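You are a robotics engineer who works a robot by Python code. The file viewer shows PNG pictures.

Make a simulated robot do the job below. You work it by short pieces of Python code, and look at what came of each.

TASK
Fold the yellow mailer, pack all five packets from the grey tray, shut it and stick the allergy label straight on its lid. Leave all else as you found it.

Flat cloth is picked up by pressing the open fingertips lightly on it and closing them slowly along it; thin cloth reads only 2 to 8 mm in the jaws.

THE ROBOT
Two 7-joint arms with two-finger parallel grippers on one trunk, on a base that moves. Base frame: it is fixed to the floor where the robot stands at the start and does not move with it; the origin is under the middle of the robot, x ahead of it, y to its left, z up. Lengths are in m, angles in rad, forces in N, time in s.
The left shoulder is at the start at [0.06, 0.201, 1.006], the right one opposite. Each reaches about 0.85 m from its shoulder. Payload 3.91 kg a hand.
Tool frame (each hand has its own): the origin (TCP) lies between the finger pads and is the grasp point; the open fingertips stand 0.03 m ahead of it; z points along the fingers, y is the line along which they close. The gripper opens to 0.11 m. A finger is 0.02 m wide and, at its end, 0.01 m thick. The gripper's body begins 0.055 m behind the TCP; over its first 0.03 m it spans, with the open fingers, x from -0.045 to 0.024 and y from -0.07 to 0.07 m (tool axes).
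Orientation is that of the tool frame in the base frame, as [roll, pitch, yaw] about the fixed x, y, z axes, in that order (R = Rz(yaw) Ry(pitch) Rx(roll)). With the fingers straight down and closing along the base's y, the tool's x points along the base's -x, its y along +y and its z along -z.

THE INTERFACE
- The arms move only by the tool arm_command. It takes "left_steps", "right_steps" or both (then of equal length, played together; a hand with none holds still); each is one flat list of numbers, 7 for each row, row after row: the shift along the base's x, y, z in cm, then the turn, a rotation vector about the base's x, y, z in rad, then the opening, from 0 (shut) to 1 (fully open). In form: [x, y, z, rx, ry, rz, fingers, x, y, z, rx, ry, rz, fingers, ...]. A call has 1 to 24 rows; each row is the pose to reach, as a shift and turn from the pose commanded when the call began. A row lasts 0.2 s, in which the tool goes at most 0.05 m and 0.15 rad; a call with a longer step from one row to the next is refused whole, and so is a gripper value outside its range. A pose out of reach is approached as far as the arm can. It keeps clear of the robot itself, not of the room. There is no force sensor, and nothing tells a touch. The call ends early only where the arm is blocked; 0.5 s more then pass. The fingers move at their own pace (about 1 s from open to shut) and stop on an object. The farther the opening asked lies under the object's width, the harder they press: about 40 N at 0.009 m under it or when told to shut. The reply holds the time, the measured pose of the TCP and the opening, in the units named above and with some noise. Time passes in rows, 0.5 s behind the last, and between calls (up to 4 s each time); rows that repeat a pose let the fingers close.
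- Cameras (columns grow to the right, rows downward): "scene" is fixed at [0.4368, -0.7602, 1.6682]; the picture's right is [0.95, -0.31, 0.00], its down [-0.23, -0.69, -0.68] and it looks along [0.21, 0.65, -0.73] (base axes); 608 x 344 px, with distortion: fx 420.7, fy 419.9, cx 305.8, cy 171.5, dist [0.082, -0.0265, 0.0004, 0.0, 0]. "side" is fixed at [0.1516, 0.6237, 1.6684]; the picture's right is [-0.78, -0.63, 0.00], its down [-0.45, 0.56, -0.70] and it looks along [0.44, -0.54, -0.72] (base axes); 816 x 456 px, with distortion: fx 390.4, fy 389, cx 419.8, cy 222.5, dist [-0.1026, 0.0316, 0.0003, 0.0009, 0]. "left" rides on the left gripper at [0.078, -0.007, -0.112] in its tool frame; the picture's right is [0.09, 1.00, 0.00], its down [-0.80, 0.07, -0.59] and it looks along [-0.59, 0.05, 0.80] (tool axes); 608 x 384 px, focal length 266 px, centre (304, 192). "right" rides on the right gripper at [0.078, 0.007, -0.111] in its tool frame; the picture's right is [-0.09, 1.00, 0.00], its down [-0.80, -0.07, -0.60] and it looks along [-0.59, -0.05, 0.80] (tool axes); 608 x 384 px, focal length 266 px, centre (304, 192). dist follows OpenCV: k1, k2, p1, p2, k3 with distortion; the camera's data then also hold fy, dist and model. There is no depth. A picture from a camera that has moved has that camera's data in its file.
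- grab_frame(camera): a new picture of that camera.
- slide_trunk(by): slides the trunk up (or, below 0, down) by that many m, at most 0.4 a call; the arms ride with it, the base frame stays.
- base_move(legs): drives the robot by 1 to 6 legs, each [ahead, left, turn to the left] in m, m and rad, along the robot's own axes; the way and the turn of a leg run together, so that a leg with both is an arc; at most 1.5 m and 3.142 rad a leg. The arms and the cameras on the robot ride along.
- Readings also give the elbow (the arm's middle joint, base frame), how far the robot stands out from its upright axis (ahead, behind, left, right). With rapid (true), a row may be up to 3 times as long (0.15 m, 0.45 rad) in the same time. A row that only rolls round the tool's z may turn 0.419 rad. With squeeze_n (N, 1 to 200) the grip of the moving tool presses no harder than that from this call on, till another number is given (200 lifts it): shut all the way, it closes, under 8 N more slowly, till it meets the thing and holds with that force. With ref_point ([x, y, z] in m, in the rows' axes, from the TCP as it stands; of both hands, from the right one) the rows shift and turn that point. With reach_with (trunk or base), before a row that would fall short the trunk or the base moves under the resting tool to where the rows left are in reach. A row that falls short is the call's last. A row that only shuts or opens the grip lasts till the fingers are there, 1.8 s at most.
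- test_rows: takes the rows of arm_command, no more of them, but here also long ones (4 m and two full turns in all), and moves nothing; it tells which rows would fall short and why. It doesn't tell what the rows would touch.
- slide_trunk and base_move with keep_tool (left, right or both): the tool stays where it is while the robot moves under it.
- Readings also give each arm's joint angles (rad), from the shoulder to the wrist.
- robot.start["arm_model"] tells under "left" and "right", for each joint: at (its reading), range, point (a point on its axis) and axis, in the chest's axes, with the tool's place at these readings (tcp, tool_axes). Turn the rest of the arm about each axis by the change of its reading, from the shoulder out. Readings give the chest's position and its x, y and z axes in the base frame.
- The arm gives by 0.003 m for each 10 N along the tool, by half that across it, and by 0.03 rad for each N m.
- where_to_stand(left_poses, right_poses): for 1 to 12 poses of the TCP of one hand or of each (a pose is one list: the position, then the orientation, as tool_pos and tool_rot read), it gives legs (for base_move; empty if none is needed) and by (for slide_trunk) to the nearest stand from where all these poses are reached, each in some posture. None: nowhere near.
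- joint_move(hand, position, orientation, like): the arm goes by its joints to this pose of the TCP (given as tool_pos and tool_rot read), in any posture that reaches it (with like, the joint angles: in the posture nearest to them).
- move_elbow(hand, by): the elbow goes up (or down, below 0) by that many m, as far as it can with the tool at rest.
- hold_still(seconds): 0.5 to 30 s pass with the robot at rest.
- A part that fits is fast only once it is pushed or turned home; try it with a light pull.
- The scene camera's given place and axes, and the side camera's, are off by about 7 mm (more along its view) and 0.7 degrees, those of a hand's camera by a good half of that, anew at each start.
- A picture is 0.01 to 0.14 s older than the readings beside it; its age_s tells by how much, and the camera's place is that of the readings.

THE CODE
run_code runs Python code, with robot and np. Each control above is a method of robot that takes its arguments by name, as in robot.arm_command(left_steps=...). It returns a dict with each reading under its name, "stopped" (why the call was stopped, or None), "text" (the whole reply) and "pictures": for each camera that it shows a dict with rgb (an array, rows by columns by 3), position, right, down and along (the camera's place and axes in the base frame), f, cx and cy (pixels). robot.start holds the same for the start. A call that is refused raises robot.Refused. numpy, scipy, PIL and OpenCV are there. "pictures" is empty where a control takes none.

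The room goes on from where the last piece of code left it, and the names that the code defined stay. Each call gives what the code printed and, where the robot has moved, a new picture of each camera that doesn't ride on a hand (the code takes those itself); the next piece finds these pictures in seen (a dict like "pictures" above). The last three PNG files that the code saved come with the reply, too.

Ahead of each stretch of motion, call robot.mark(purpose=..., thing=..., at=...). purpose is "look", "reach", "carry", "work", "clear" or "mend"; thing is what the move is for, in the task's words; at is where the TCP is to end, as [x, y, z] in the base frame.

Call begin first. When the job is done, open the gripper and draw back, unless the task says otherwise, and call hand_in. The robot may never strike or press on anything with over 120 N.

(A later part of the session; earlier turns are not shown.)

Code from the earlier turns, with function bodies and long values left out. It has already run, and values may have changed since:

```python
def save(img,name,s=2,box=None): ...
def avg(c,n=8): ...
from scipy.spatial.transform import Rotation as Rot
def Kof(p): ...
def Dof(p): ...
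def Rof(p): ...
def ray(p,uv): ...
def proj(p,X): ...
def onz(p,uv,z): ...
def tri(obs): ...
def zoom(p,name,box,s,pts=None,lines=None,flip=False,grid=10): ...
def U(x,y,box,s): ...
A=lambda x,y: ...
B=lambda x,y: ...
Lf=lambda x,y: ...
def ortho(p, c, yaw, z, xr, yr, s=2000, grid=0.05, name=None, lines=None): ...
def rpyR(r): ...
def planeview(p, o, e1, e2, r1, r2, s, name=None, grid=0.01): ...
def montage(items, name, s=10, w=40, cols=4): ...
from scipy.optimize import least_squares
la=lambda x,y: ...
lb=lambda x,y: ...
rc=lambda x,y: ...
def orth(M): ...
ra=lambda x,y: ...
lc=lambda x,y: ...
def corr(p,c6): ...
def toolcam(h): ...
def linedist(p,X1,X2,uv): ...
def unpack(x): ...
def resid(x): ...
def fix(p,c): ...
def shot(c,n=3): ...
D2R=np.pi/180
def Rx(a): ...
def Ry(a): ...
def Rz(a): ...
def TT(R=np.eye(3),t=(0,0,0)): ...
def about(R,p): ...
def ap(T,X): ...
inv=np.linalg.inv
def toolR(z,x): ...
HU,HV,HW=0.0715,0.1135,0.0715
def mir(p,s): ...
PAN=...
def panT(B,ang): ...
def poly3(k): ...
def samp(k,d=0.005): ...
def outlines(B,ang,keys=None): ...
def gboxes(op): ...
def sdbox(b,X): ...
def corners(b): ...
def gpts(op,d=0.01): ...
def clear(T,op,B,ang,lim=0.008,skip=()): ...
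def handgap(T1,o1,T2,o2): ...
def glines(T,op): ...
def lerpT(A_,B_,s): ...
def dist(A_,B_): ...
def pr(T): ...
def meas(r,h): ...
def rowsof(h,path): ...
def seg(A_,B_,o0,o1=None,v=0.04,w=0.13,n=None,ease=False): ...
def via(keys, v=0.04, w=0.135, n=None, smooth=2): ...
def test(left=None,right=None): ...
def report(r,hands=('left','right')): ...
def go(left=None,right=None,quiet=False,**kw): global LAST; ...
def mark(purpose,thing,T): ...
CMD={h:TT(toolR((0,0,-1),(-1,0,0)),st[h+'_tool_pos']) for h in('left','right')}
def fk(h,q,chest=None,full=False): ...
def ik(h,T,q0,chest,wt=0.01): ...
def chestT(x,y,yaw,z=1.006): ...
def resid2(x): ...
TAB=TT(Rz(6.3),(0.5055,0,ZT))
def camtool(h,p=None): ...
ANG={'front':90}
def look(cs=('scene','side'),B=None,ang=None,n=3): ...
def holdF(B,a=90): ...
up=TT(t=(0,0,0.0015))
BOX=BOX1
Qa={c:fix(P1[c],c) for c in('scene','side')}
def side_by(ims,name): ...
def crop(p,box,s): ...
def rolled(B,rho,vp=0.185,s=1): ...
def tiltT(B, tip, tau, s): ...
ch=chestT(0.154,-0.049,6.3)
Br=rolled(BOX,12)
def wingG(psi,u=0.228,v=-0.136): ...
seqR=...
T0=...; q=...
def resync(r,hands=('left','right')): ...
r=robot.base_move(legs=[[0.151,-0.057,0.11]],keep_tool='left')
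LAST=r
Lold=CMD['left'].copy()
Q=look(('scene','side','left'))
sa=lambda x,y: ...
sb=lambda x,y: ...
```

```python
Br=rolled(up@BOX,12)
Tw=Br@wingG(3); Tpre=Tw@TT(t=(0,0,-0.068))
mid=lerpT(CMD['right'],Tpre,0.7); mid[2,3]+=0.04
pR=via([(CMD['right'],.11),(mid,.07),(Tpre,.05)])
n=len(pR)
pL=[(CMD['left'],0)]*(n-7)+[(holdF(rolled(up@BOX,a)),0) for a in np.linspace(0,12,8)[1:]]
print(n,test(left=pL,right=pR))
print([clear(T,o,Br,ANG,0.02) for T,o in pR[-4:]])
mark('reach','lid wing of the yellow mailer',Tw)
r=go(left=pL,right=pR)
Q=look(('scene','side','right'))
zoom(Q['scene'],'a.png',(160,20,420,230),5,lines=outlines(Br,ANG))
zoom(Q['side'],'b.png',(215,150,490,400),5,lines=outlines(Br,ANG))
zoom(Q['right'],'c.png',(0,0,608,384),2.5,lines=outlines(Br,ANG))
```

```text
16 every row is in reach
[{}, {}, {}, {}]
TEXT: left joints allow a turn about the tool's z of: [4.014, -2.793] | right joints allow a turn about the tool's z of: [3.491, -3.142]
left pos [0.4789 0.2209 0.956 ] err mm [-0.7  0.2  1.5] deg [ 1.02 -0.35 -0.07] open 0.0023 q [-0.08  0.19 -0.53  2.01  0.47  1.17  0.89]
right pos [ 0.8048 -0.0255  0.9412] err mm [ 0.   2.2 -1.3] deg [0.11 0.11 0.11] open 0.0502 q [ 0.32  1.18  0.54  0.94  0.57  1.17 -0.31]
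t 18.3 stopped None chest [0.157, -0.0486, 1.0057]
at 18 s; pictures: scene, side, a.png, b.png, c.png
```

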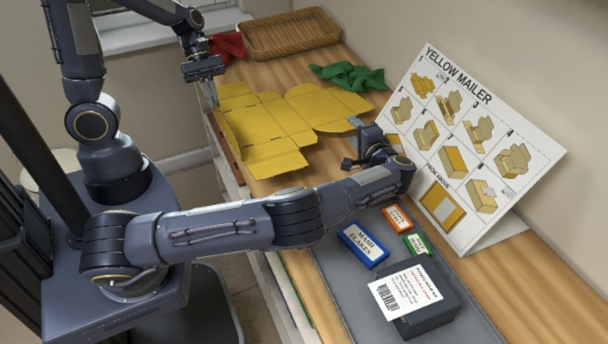

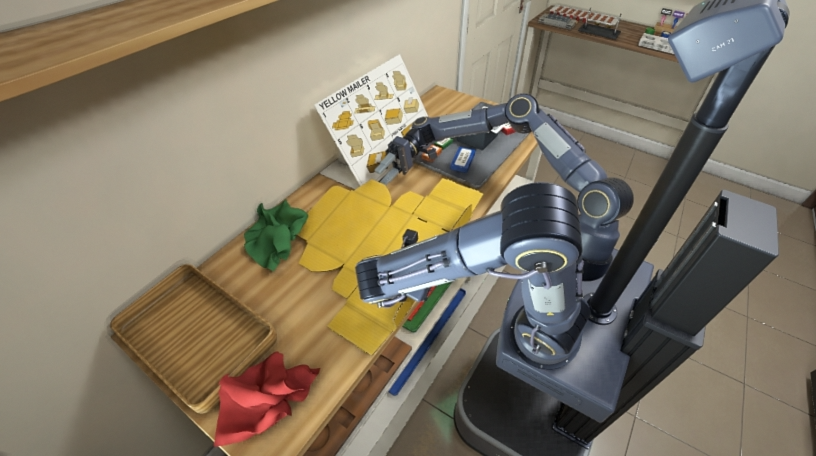

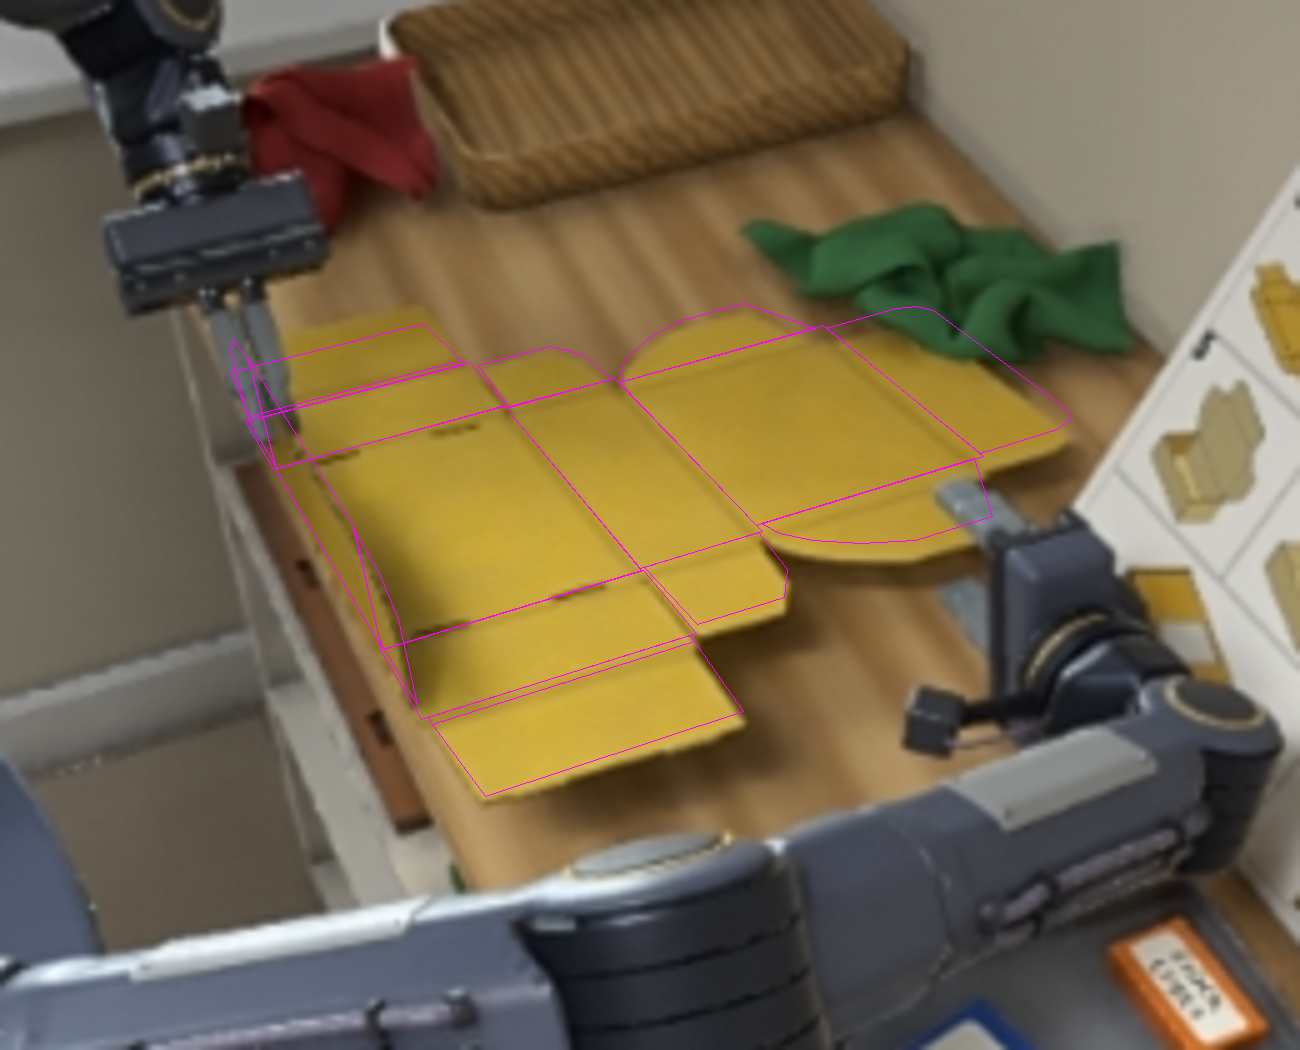

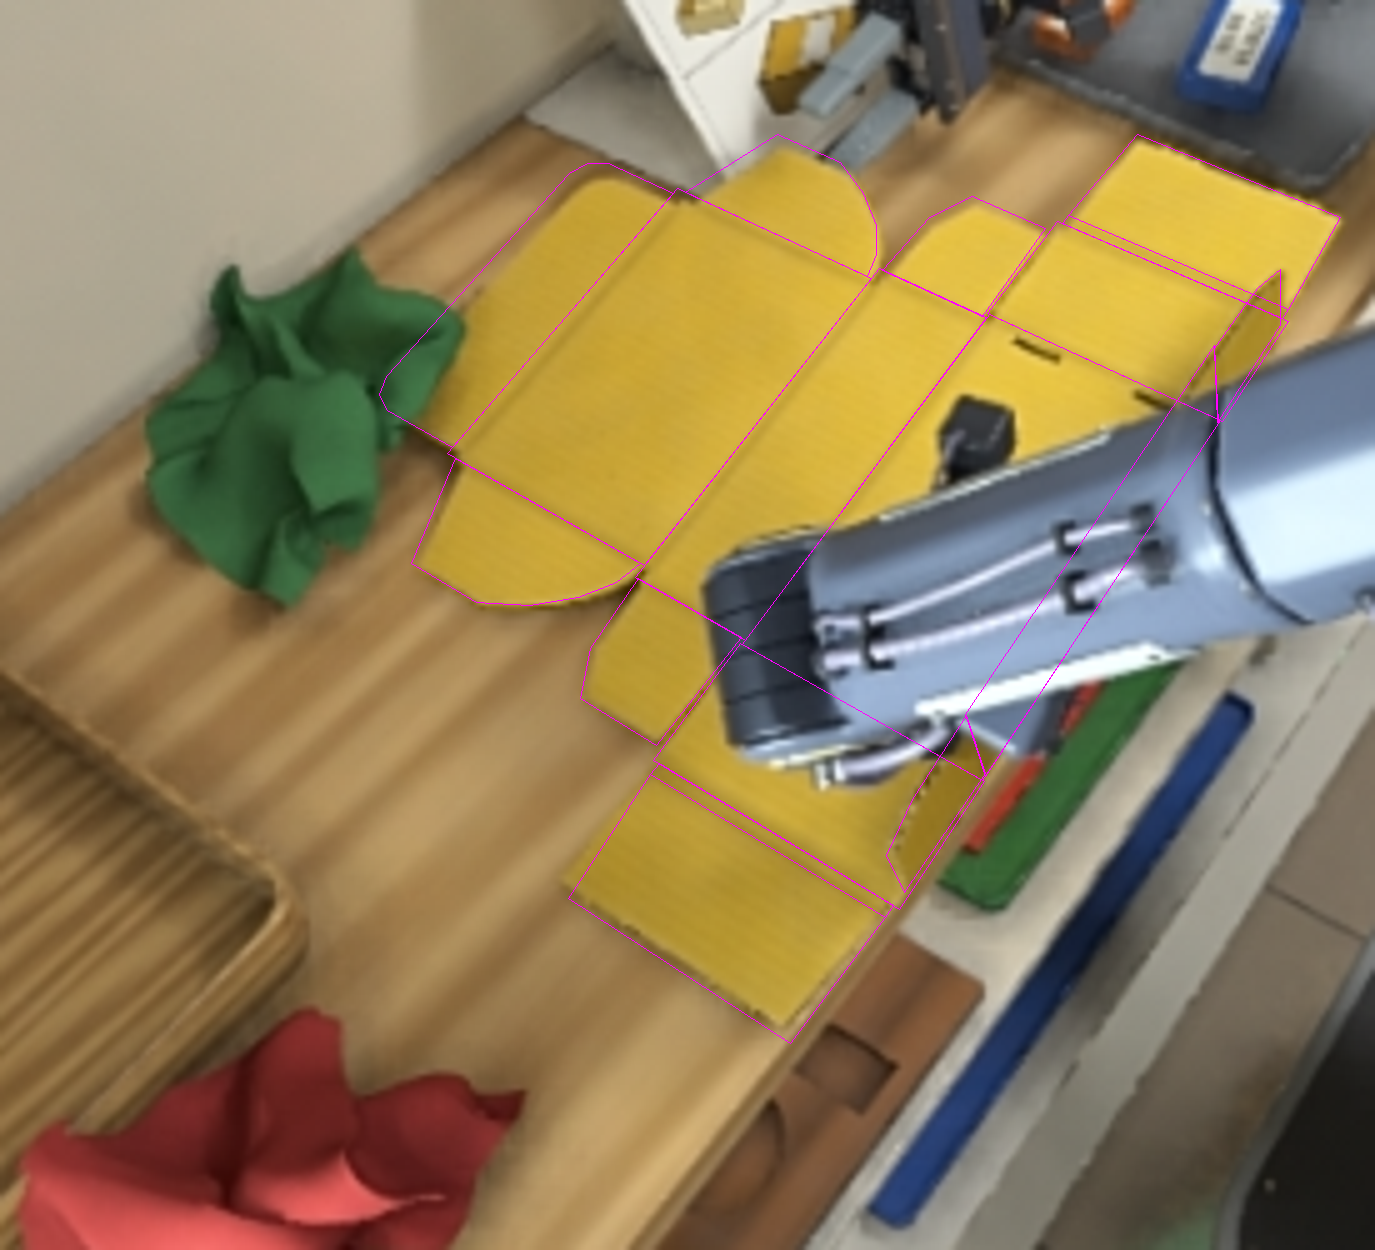

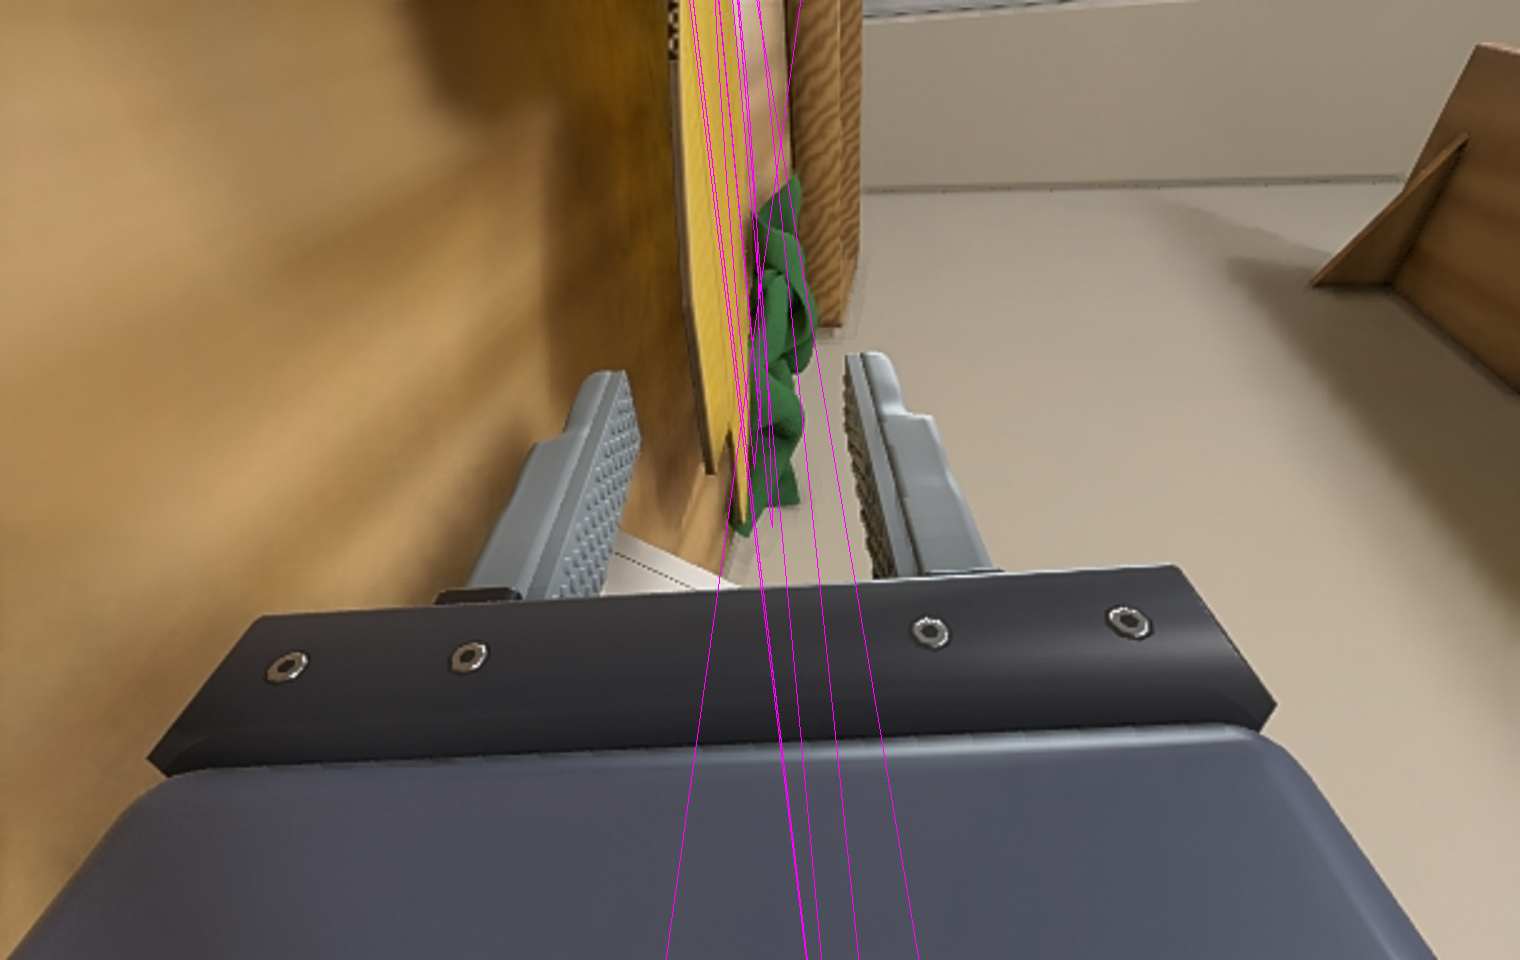

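```python
GW=wingG(3)
Tw=rolled(up@BOX,11.4)@GW
pR=seg(CMD['right'],Tw,.05,.03,v=0.025)+[(Tw,0.0)]
r=go(right=pR,squeeze_n=20)
pr_=shot('right'); zoom(pr_,'c.png',(0,0,608,384),2)
```

```text
TEXT: right joints allow a turn about the tool's z of: [3.491, -3.142]
right pos [0.8008 0.0394 0.9265] err mm [-0.3  1.4  1.5] deg [-0.08 -0.16  0.05] open 0.0026 q [ 0.22  1.26  0.55  0.93  0.58  1.06 -0.32]
t 21.7 stopped None chest [0.1572, -0.0484, 1.0057]
at 22 s; pictures: scene, side, c.png
```

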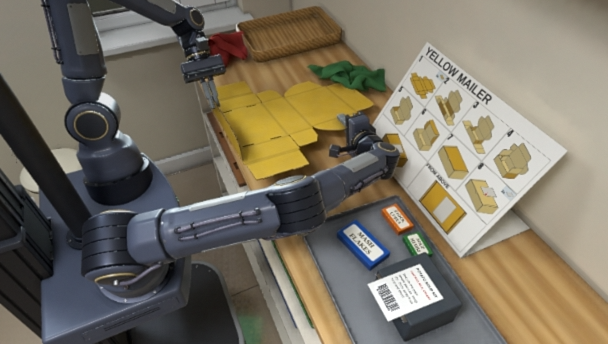

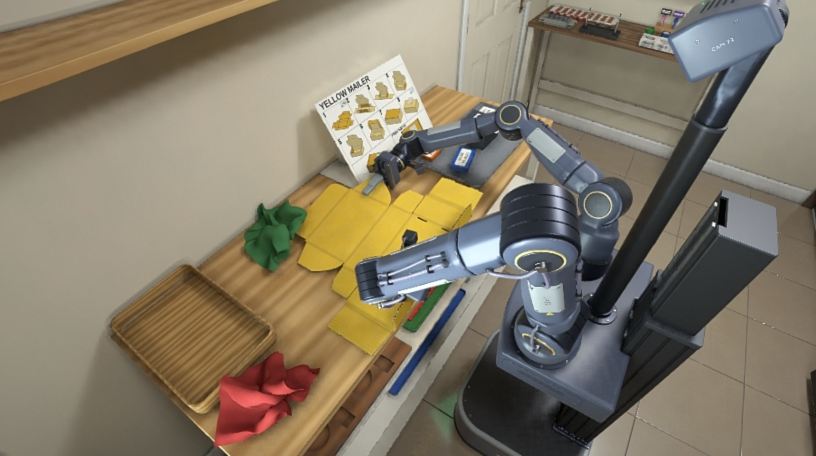

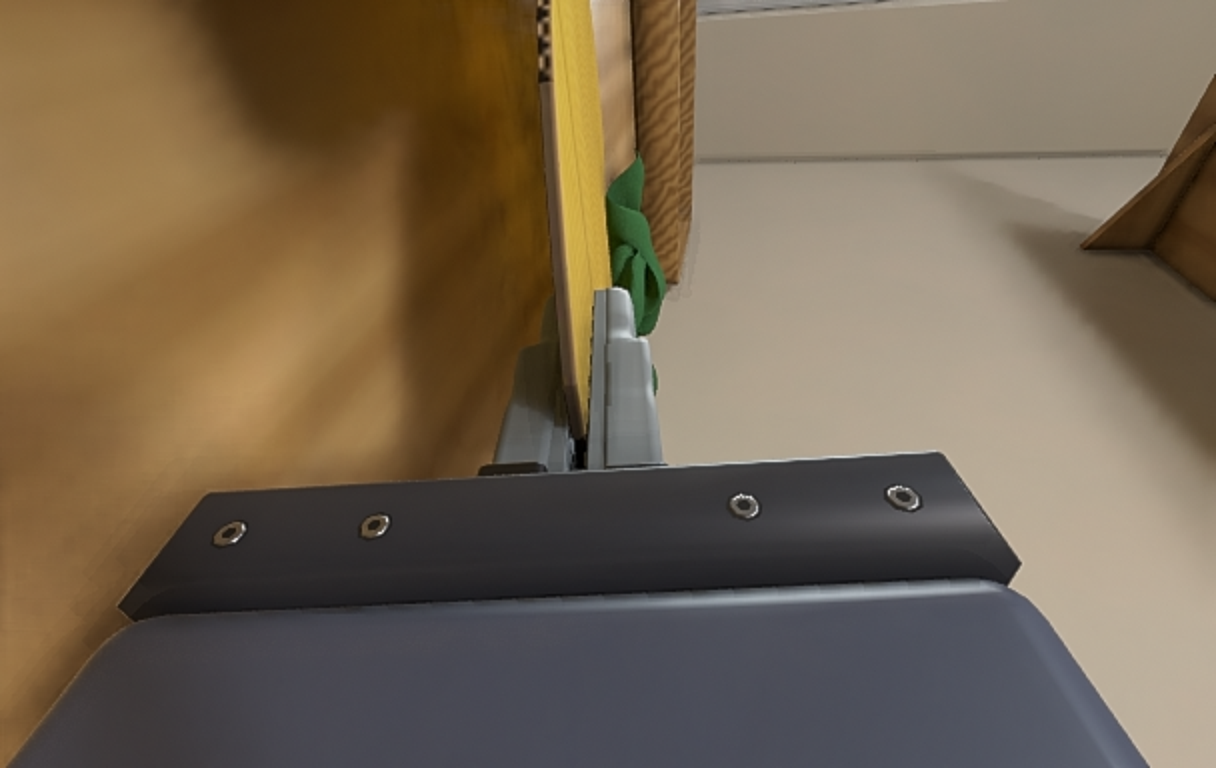

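```python
pL=[];pR=[]
for a in np.linspace(0,80,17)[1:]:
    rho=np.interp(a,[0,15,60,80],[1,1,0,0])
    pL.append((holdF(rolled(up@BOX,12*rho)),0))
    pR.append((panT(rolled(up@BOX,11.4*rho),{'back':a})['lid']@GW,0))
print(test(left=pL,right=pR))
print([clear(T,0.003,BOX,{},0.03,skip=tuple(PAN)) for T,o in pR[::2]])
mark('work','back wall of the yellow mailer',pR[-1][0])
r=go(left=pL,right=pR)
ANG={'front':90,'back':80}
def view(B=None,ang=None,cs=('scene','side','right'),sb=(170,0,420,230),db=(270,140,520,380)):
    global Q
    Q=look(cs); L=outlines(BOX if B is None else B,ANG if ang is None else ang)
    for c,n in zip(cs,('a.png','b.png','c.png')):
        if c=='scene': zoom(Q[c],n,sb,5,lines=L)
        elif c=='side': zoom(Q[c],n,db,5,lines=L)
        else: zoom(Q[c],n,(0,0,608,384),2.5,lines=[l for l in L if (((l-Q[c]['position'])@Q[c]['along'])>0.01).all()])
view(cs=('scene','side','left'),db=(230,140,500,380))
```

```text
every row is in reach
[{}, {}, {}, {}, {}, {'table': 29.0}, {'table': 27.1}, {}]
TEXT: left joints allow a turn about the tool's z of: [4.189, -2.793] | right joints allow a turn about the tool's z of: [5.061, -2.269]
left pos [0.4791 0.2044 0.9325] err mm [-2.4  0.8  0.4] deg [ 0.3  -0.3   0.01] open 0.0023 q [-0.21  0.18 -0.5   2.08  0.3   0.96  1.09]
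right pos [0.6732 0.0184 1.0176] err mm [-0.1  0.9  1.9] deg [-0.06 -0.48 -0.47] open 0.0026 q [ 0.63  1.17  1.09  1.58  0.46  0.76 -1.74]
t 25.4 stopped None chest [0.1568, -0.0487, 1.0057]
at 26 s; pictures: scene, side, a.png, b.png, c.png
```

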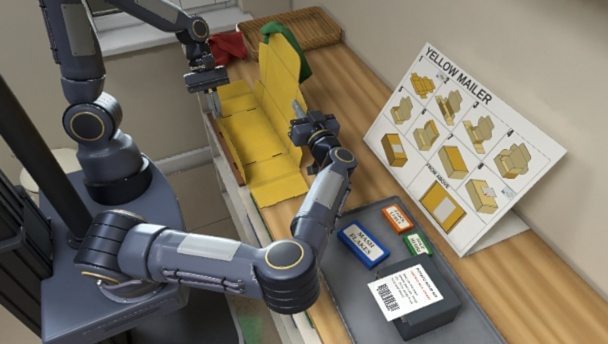

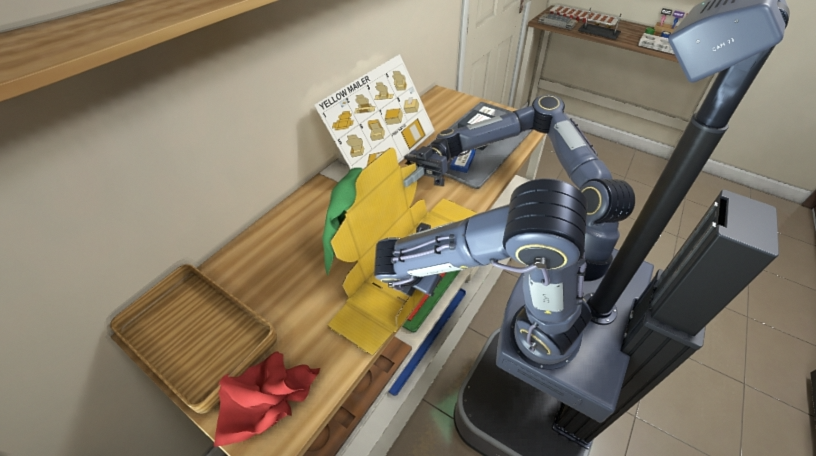

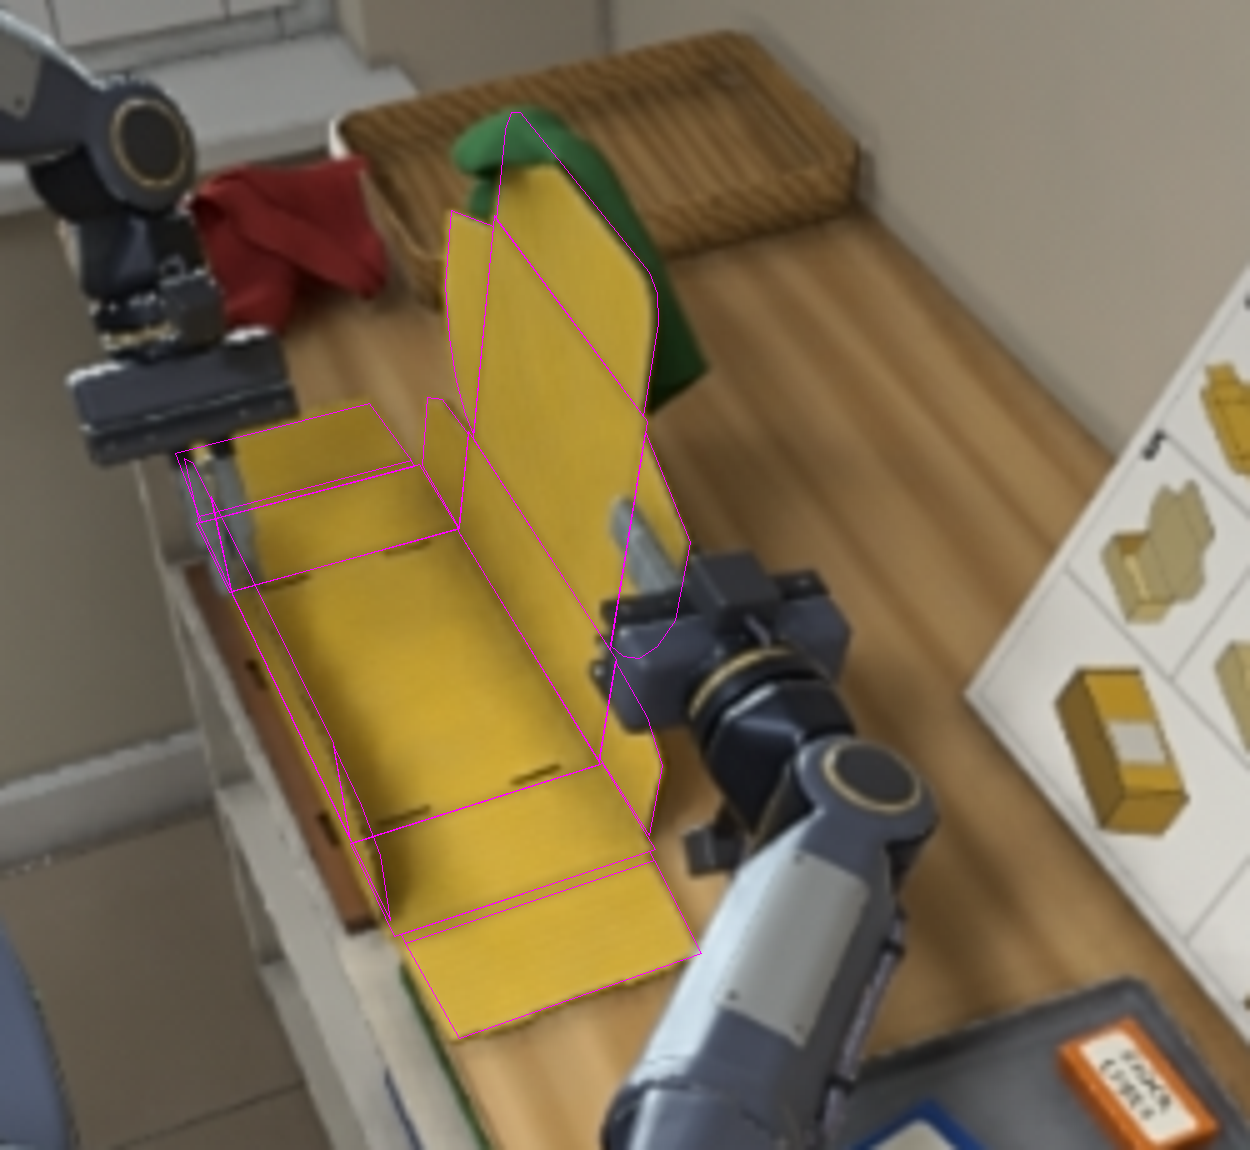

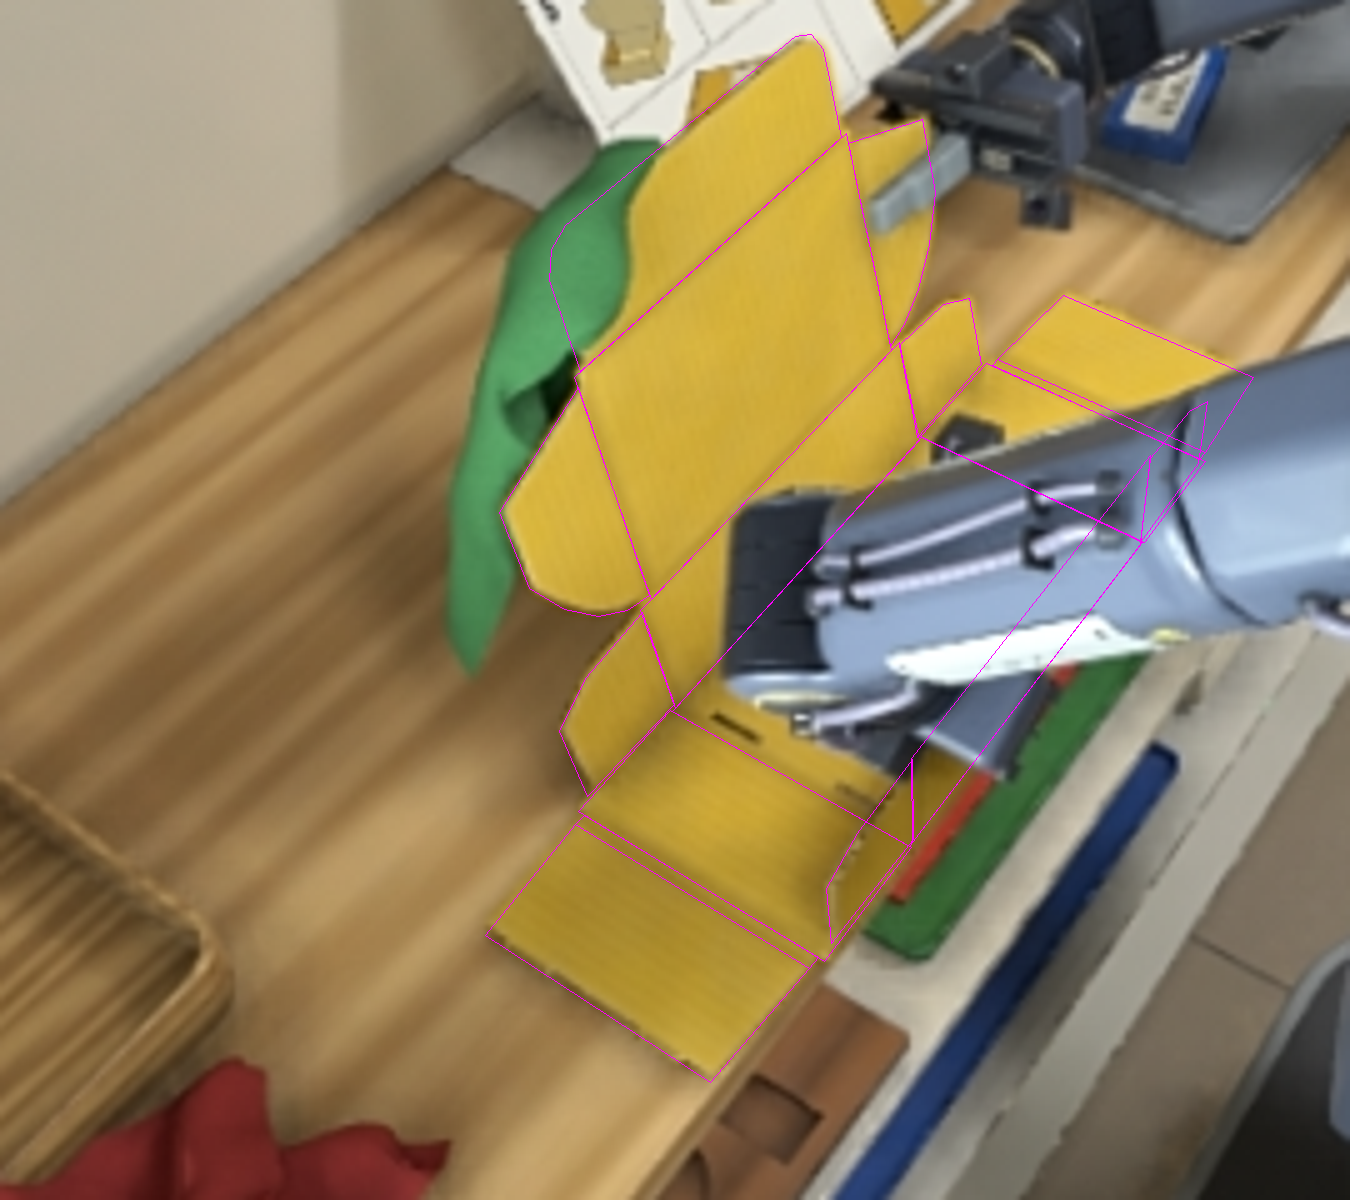

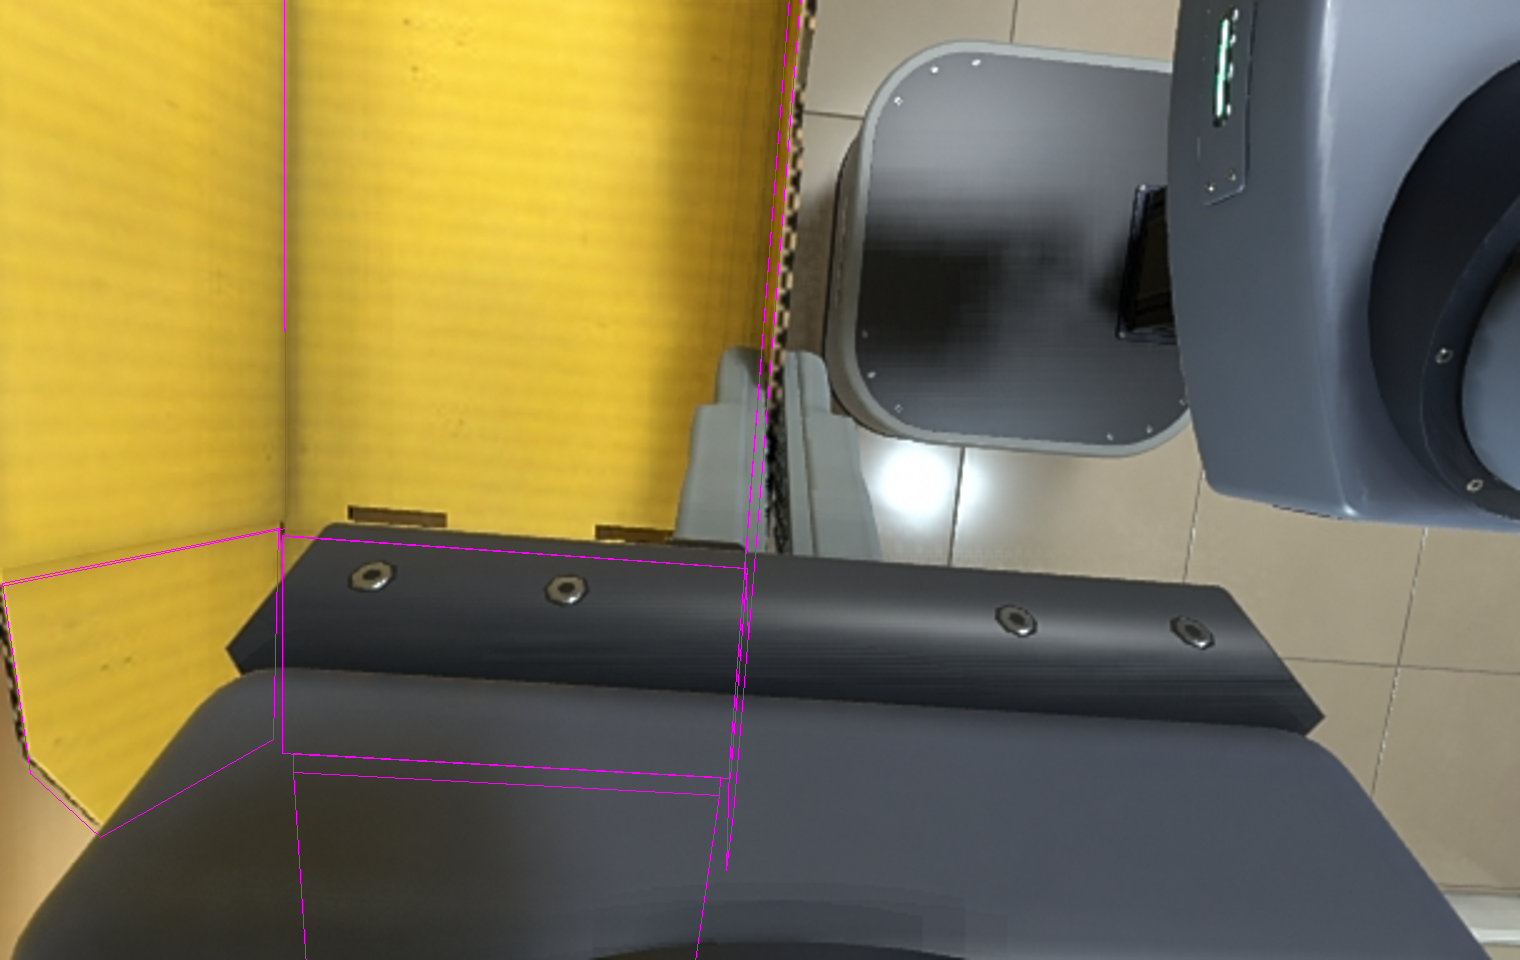

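```python
def boxT(z,x,p,B=None): return (BOX if B is None else B)@TT(toolR(z,x),p)
Tpre=boxT((0,-0.866,-0.5),(0,-0.5,0.866),(0.125,0.21,0.265))
k1=CMD['left']@TT(t=(0,0,-0.012)); k2=CMD['left']@TT(t=(0,0,-0.075))
k3=lerpT(k2,Tpre,0.5); k3[:3,3]+=BOX[:3,:3]@np.array([-0.03,0.05,0.03])
pL=[(CMD['left'],.03),(k1,.055)]+via([(k1,.055),(k2,.07),(k3,.08),(Tpre,.08)])
print(len(pL),test(left=pL))
print([clear(T,o,BOX,{'front':70,'back':80},0.015) for T,o in pL])
mark('mend','green cloth',Tpre)
r=go(left=pL)
view(cs=('scene','side','left'),db=(230,140,500,380))
```

```text
11 every row is in reach
[{'tip+:front': -4.3, 'fin+:front': -0.6}, {'tip+:front': 3.0, 'fin+:front': 9.0}, {}, {}, {}, {}, {}, {}, {}, {}, {}]
TEXT: left joints allow a turn about the tool's z of: [4.712, -1.396]
left pos [0.6604 0.3624 1.1271] err mm [-1.1 -1.9  2. ] deg [ 0.57 -0.33  0.43] open 0.0800 q [0.58 0.79 0.47 0.53 0.38 2.   1.49]
t 31.8 stopped None chest [0.1575, -0.0482, 1.0062]
at 32 s; pictures: scene, side, a.png, b.png, c.png
```

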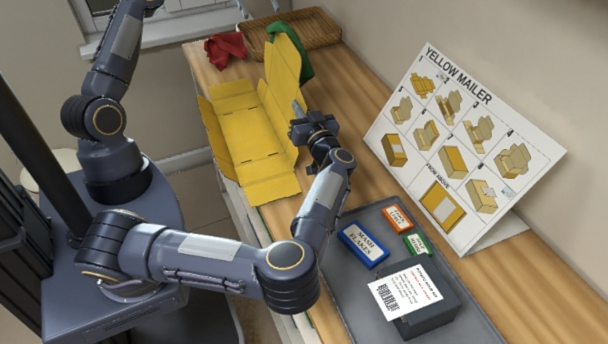

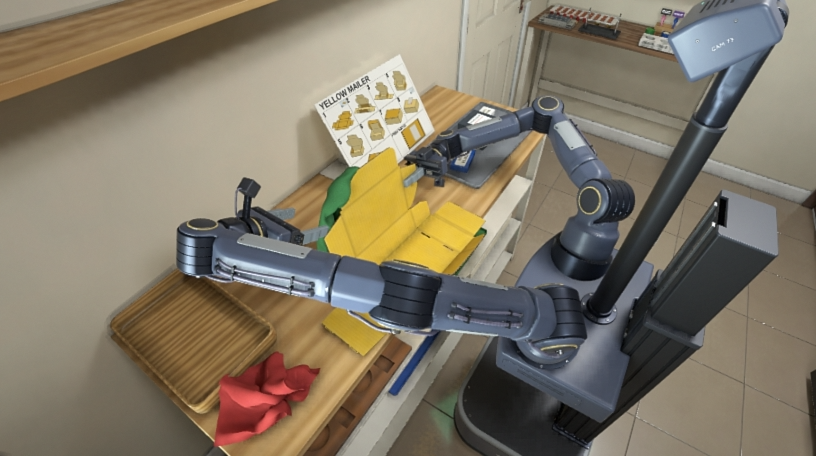

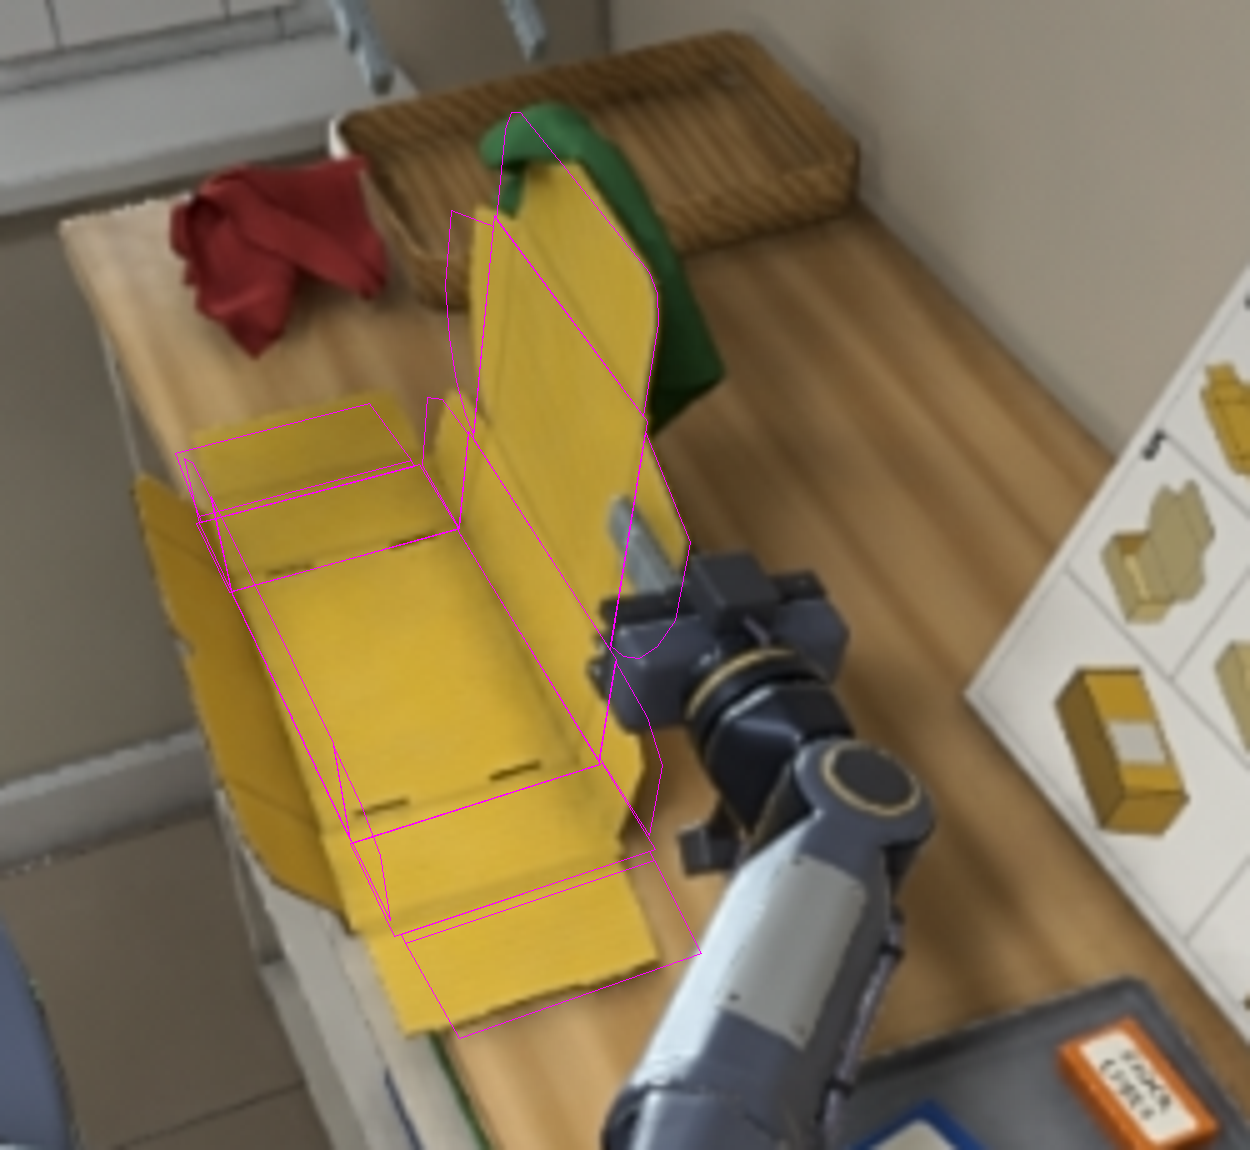

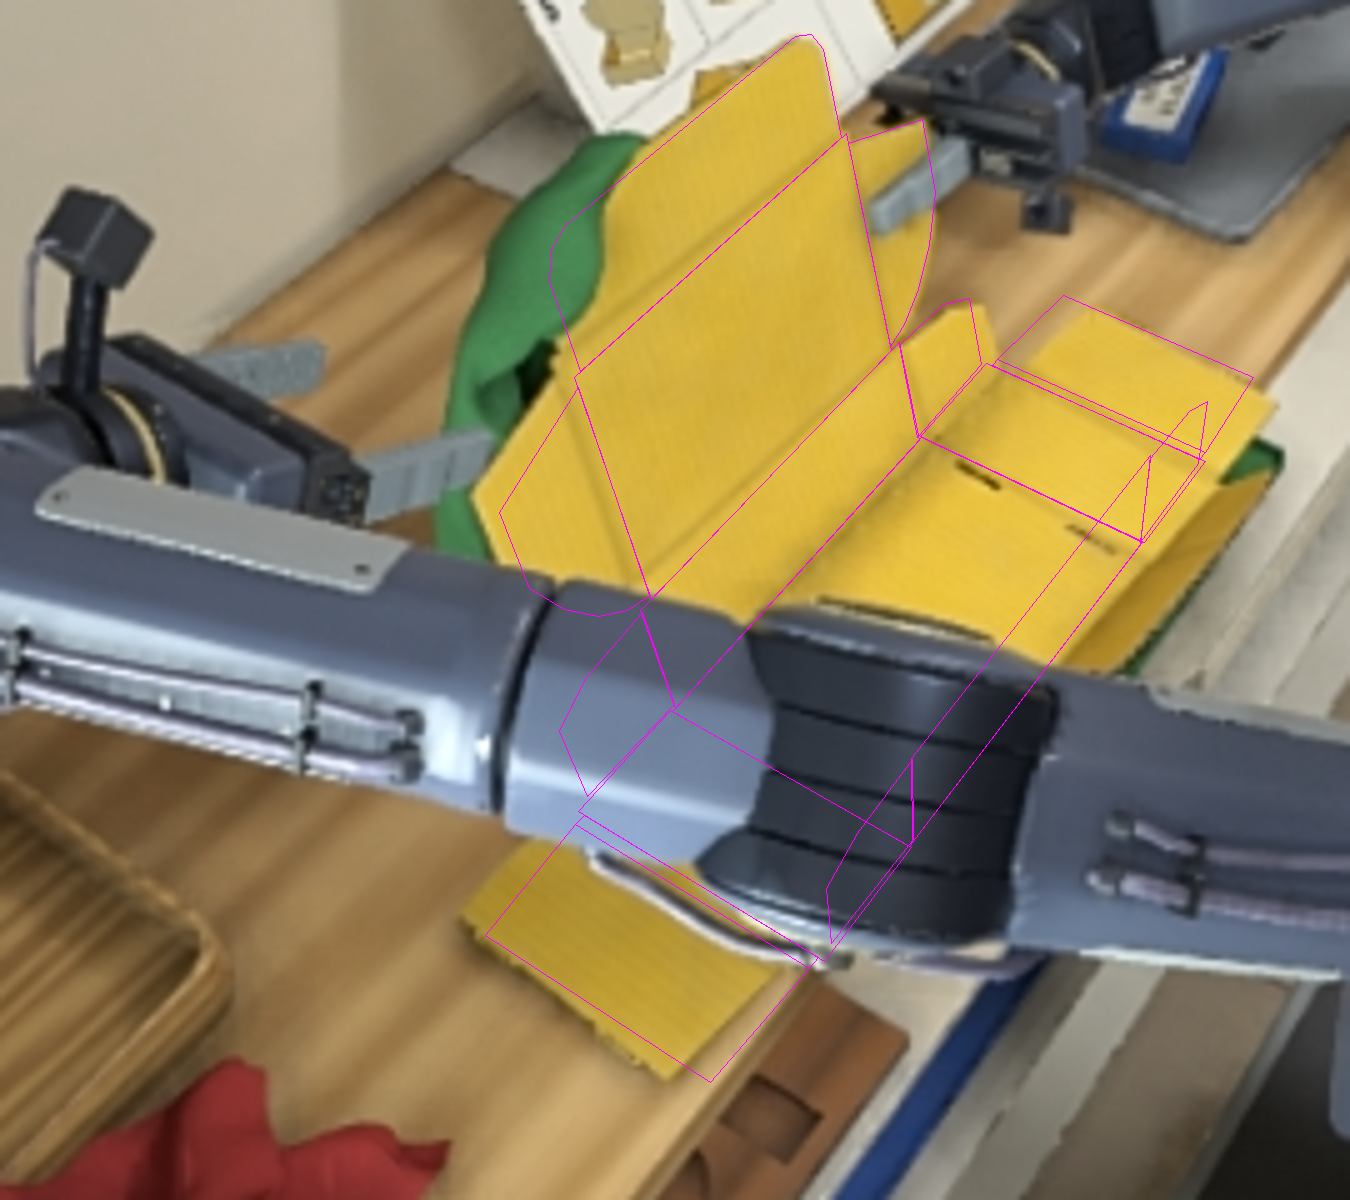

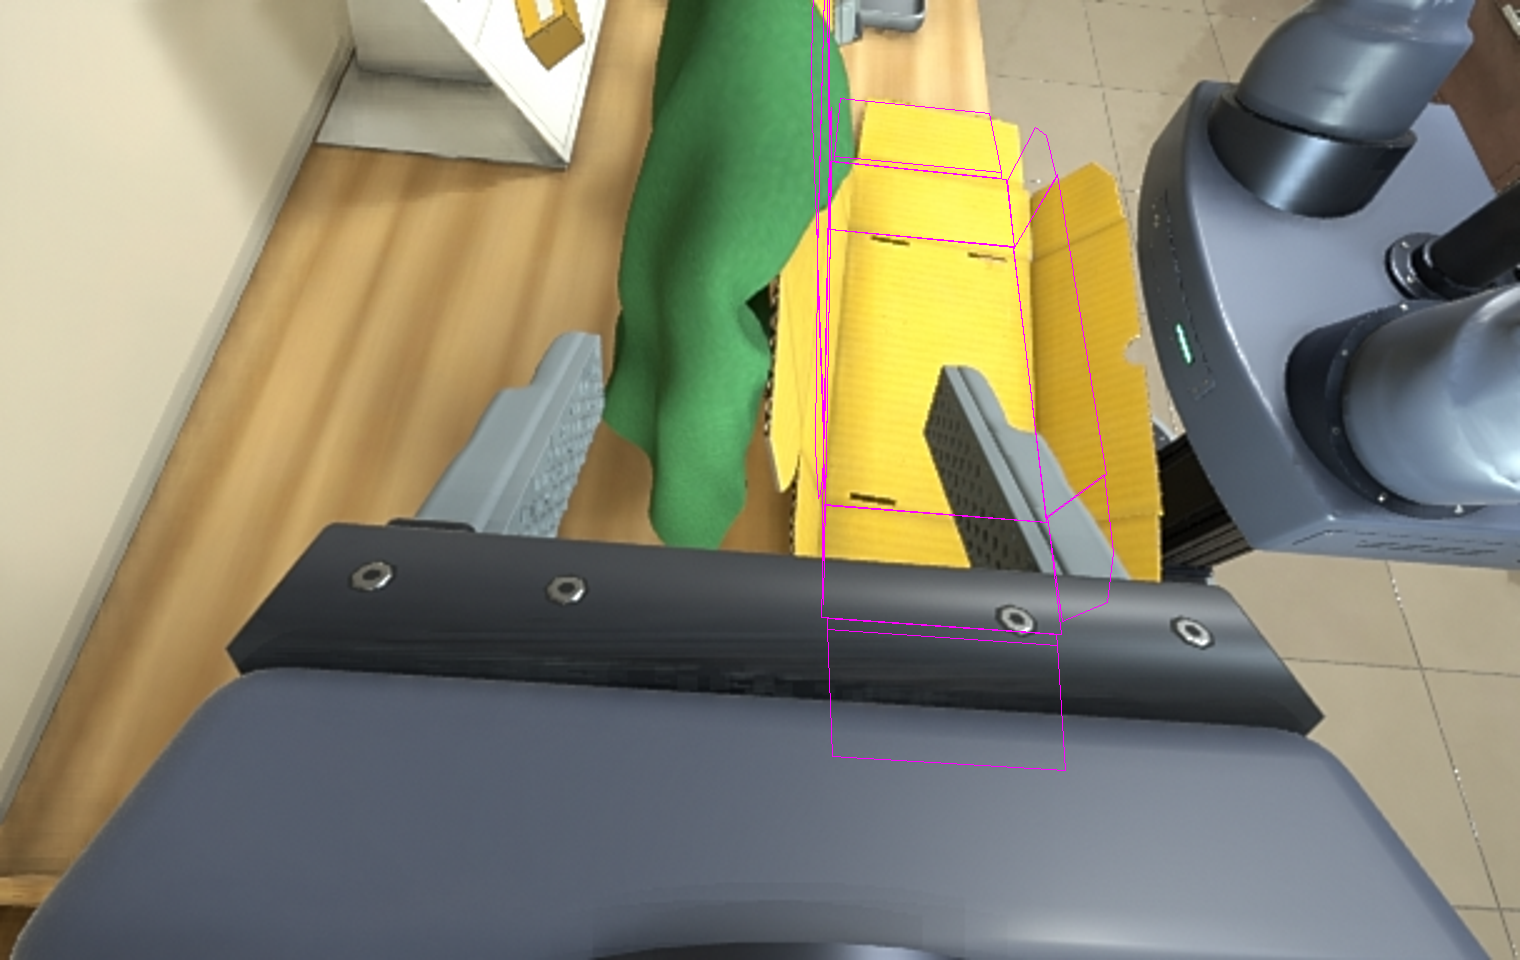

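```python
FEAT={'sFL':('base',-.038,.1073),'sBL':('base',.038,.1073),'sFR':('base',-.038,-.1073),'sBR':('base',.038,-.1073),'notch':('front',-.132,0)}
for s,n in((1,'L'),(-1,'R')):
    FEAT.update({'inB'+n:('in'+n,.065,.2605*s),'inF'+n:('in'+n,-.065,.2605*s),'fw'+n:('front',-.143,.111*s),'wing'+n:('wing'+n,.2545,.164*s),'wing2'+n:('wing'+n,.208,.164*s),'lidf'+n:('lid',.283,.099*s),'lidh'+n:('lid',.1445,.103*s),
      'eF0'+n:('earF'+n,-.076,.178*s),'eF1'+n:('earF'+n,-.125,.178*s),'eF2'+n:('earF'+n,-.138,.154*s),'eB0'+n:('earB'+n,.076,.178*s),'eB1'+n:('earB'+n,.125,.178*s),'eB2'+n:('earB'+n,.138,.154*s),
      'cF'+n:('base',-HU,.111*s),'cB'+n:('base',HU,.111*s),'bw'+n:('back',.143,.111*s),'oF'+n:('out'+n,-.0725,.185*s),'oB'+n:('out'+n,.0725,.185*s),'tk'+n:('tuck',.346,.092*s)})
def fitbox(obs,B0,ang0,free,tilt=False,sig=20):
    def un(x):
        B=B0@TT(Rot.from_rotvec(x[3:6]).as_matrix(),x[:3]); a=dict(ang0)
        for k,v in zip(free,x[6:]): a[k]=ang0.get(k,0)+v/D2R
        return B,a
    def r_(x):
        B,a=un(x); T=panT(B,a); r=[]
        for p,k,uv in obs:
            pn,u,v=FEAT[k] if isinstance(k,str) else k; r+=list((proj(p,ap(T[pn],(u,v,0)))[0]-uv)/0.7)
        w=[.05,.05,.01,.1,.1,.5] if tilt else [.05,.05,.0007,.003,.003,.5]
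        return np.r_[r,x[:6]/w,x[6:]/(sig*D2R*3)]
    s=least_squares(r_,np.zeros(6+len(free)),loss='soft_l1',x_scale=np.r_[[.01]*3,[.1]*(3+len(free))]); B,a=un(s.x)
    e=s.fun[:2*len(obs)].reshape(-1,2)*0.7
    print('pose in TAB',(inv(TAB)@B)[:3,3].round(4),(Rot.from_matrix((inv(TAB)@B)[:3,:3]).as_euler('xyz')/D2R).round(1),{k:round(float(v),1) for k,v in a.items()})
    print('res',[(o[1],round(float(np.linalg.norm(v)),1)) for o,v in zip(obs,e)])
    return B,a
def picks(p,box,s,d): return [(p,k,np.array(U(x,y,box,s))) for k,(x,y) in d.items()]
obs=picks(Q['scene'],(170,0),5,dict(sFL=(288,570),sBL=(415,541),sFR=(382,807),sBR=(516,771),inBR=(657,960),inFR=(410,1035),fwR=(233,785),eF1R=(272,880),wingL=(478,208)))
obs+=picks(Q['side'],(230,140),5,dict(sBR=(978,475),sFR=(1090,539),inBL=(460,918),inFL=(668,1080),inBR=(1095,312),inFR=(1279,405),wingL=(472,497),lidfL=(553,367),lidfR=(843,138)))
obs+=picks(Q['left'],(0,0),2.5,dict(sBR=(889,241),sFR=(987,257),sBL=(872,498),eF0R=(1050,183),eF1R=(1093,163),notch=(1125,348),fwR=(1127,222)))
Bf,Af=fitbox(obs,BOX,{'front':65,'back':75},['front','back','lid'],tilt=True)
# cloth points
for n,a,b in (('lip',(505,385),(750,302)),('bulge',(600,290),(835,190)),):
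    X,e=tri([(Q['side'],U(*a,(230,140),5)),(Q['left'],U(*b,(0,0),2.5))]); print(n,ap(inv(BOX),X),np.round(e,4))
T=panT(Bf,Af); print('flap corner',ap(inv(BOX),ap(T['tuck'],[(.35,.082,0),(.333,.099,0),(.283,.099,0)])))
# view of the cloth in the lid's plane
planeview(Q['side'],ap(T['lid'],(0,0,-0.01)),-T['lid'][:3,1],T['lid'][:3,0],(-0.22,0.12),(0.1,0.42),3000,'a.png',0.02)
planeview(Q['left'],ap(T['lid'],(0,0.11,0)),T['lid'][:3,2],T['lid'][:3,0],(-0.12,0.08),(0.1,0.42),3000,'b.png',0.02)
```

```text
pose in TAB [0.0668 0.1409 0.0031] [-0.1 -1.5 -4.2] {'front': 52.8, 'back': 91.2, 'lid': -25.2}
res [('sFL', 0.8), ('sBL', 0.2), ('sFR', 0.7), ('sBR', 0.6), ('inBR', 0.6), ('inFR', 0.2), ('fwR', 2.5), ('eF1R', 1.3), ('wingL', 0.4), ('sBR', 0.2), ('sFR', 0.6), ('inBL', 0.5), ('inFL', 0.4), ('inBR', 1.3), ('inFR', 0.5), ('wingL', 0.7), ('lidfL', 1.7), ('lidfR', 0.6), ('sBR', 0.2), ('sFR', 0.5), ('sBL', 1.6), ('eF0R', 8.5), ('eF1R', 1.2), ('notch', 2.9), ('fwR', 2.5)]
lip [0.1305 0.1239 0.2078] [0.0008 0.0008]
bulge [0.1073 0.085  0.2337] [0.0096 0.0096]
flap corner [[0.1497 0.0775 0.2667]
 [0.1444 0.0949 0.2509]
 [0.1254 0.0962 0.2047]]
at 32 s; pictures: a.png, b.png
```

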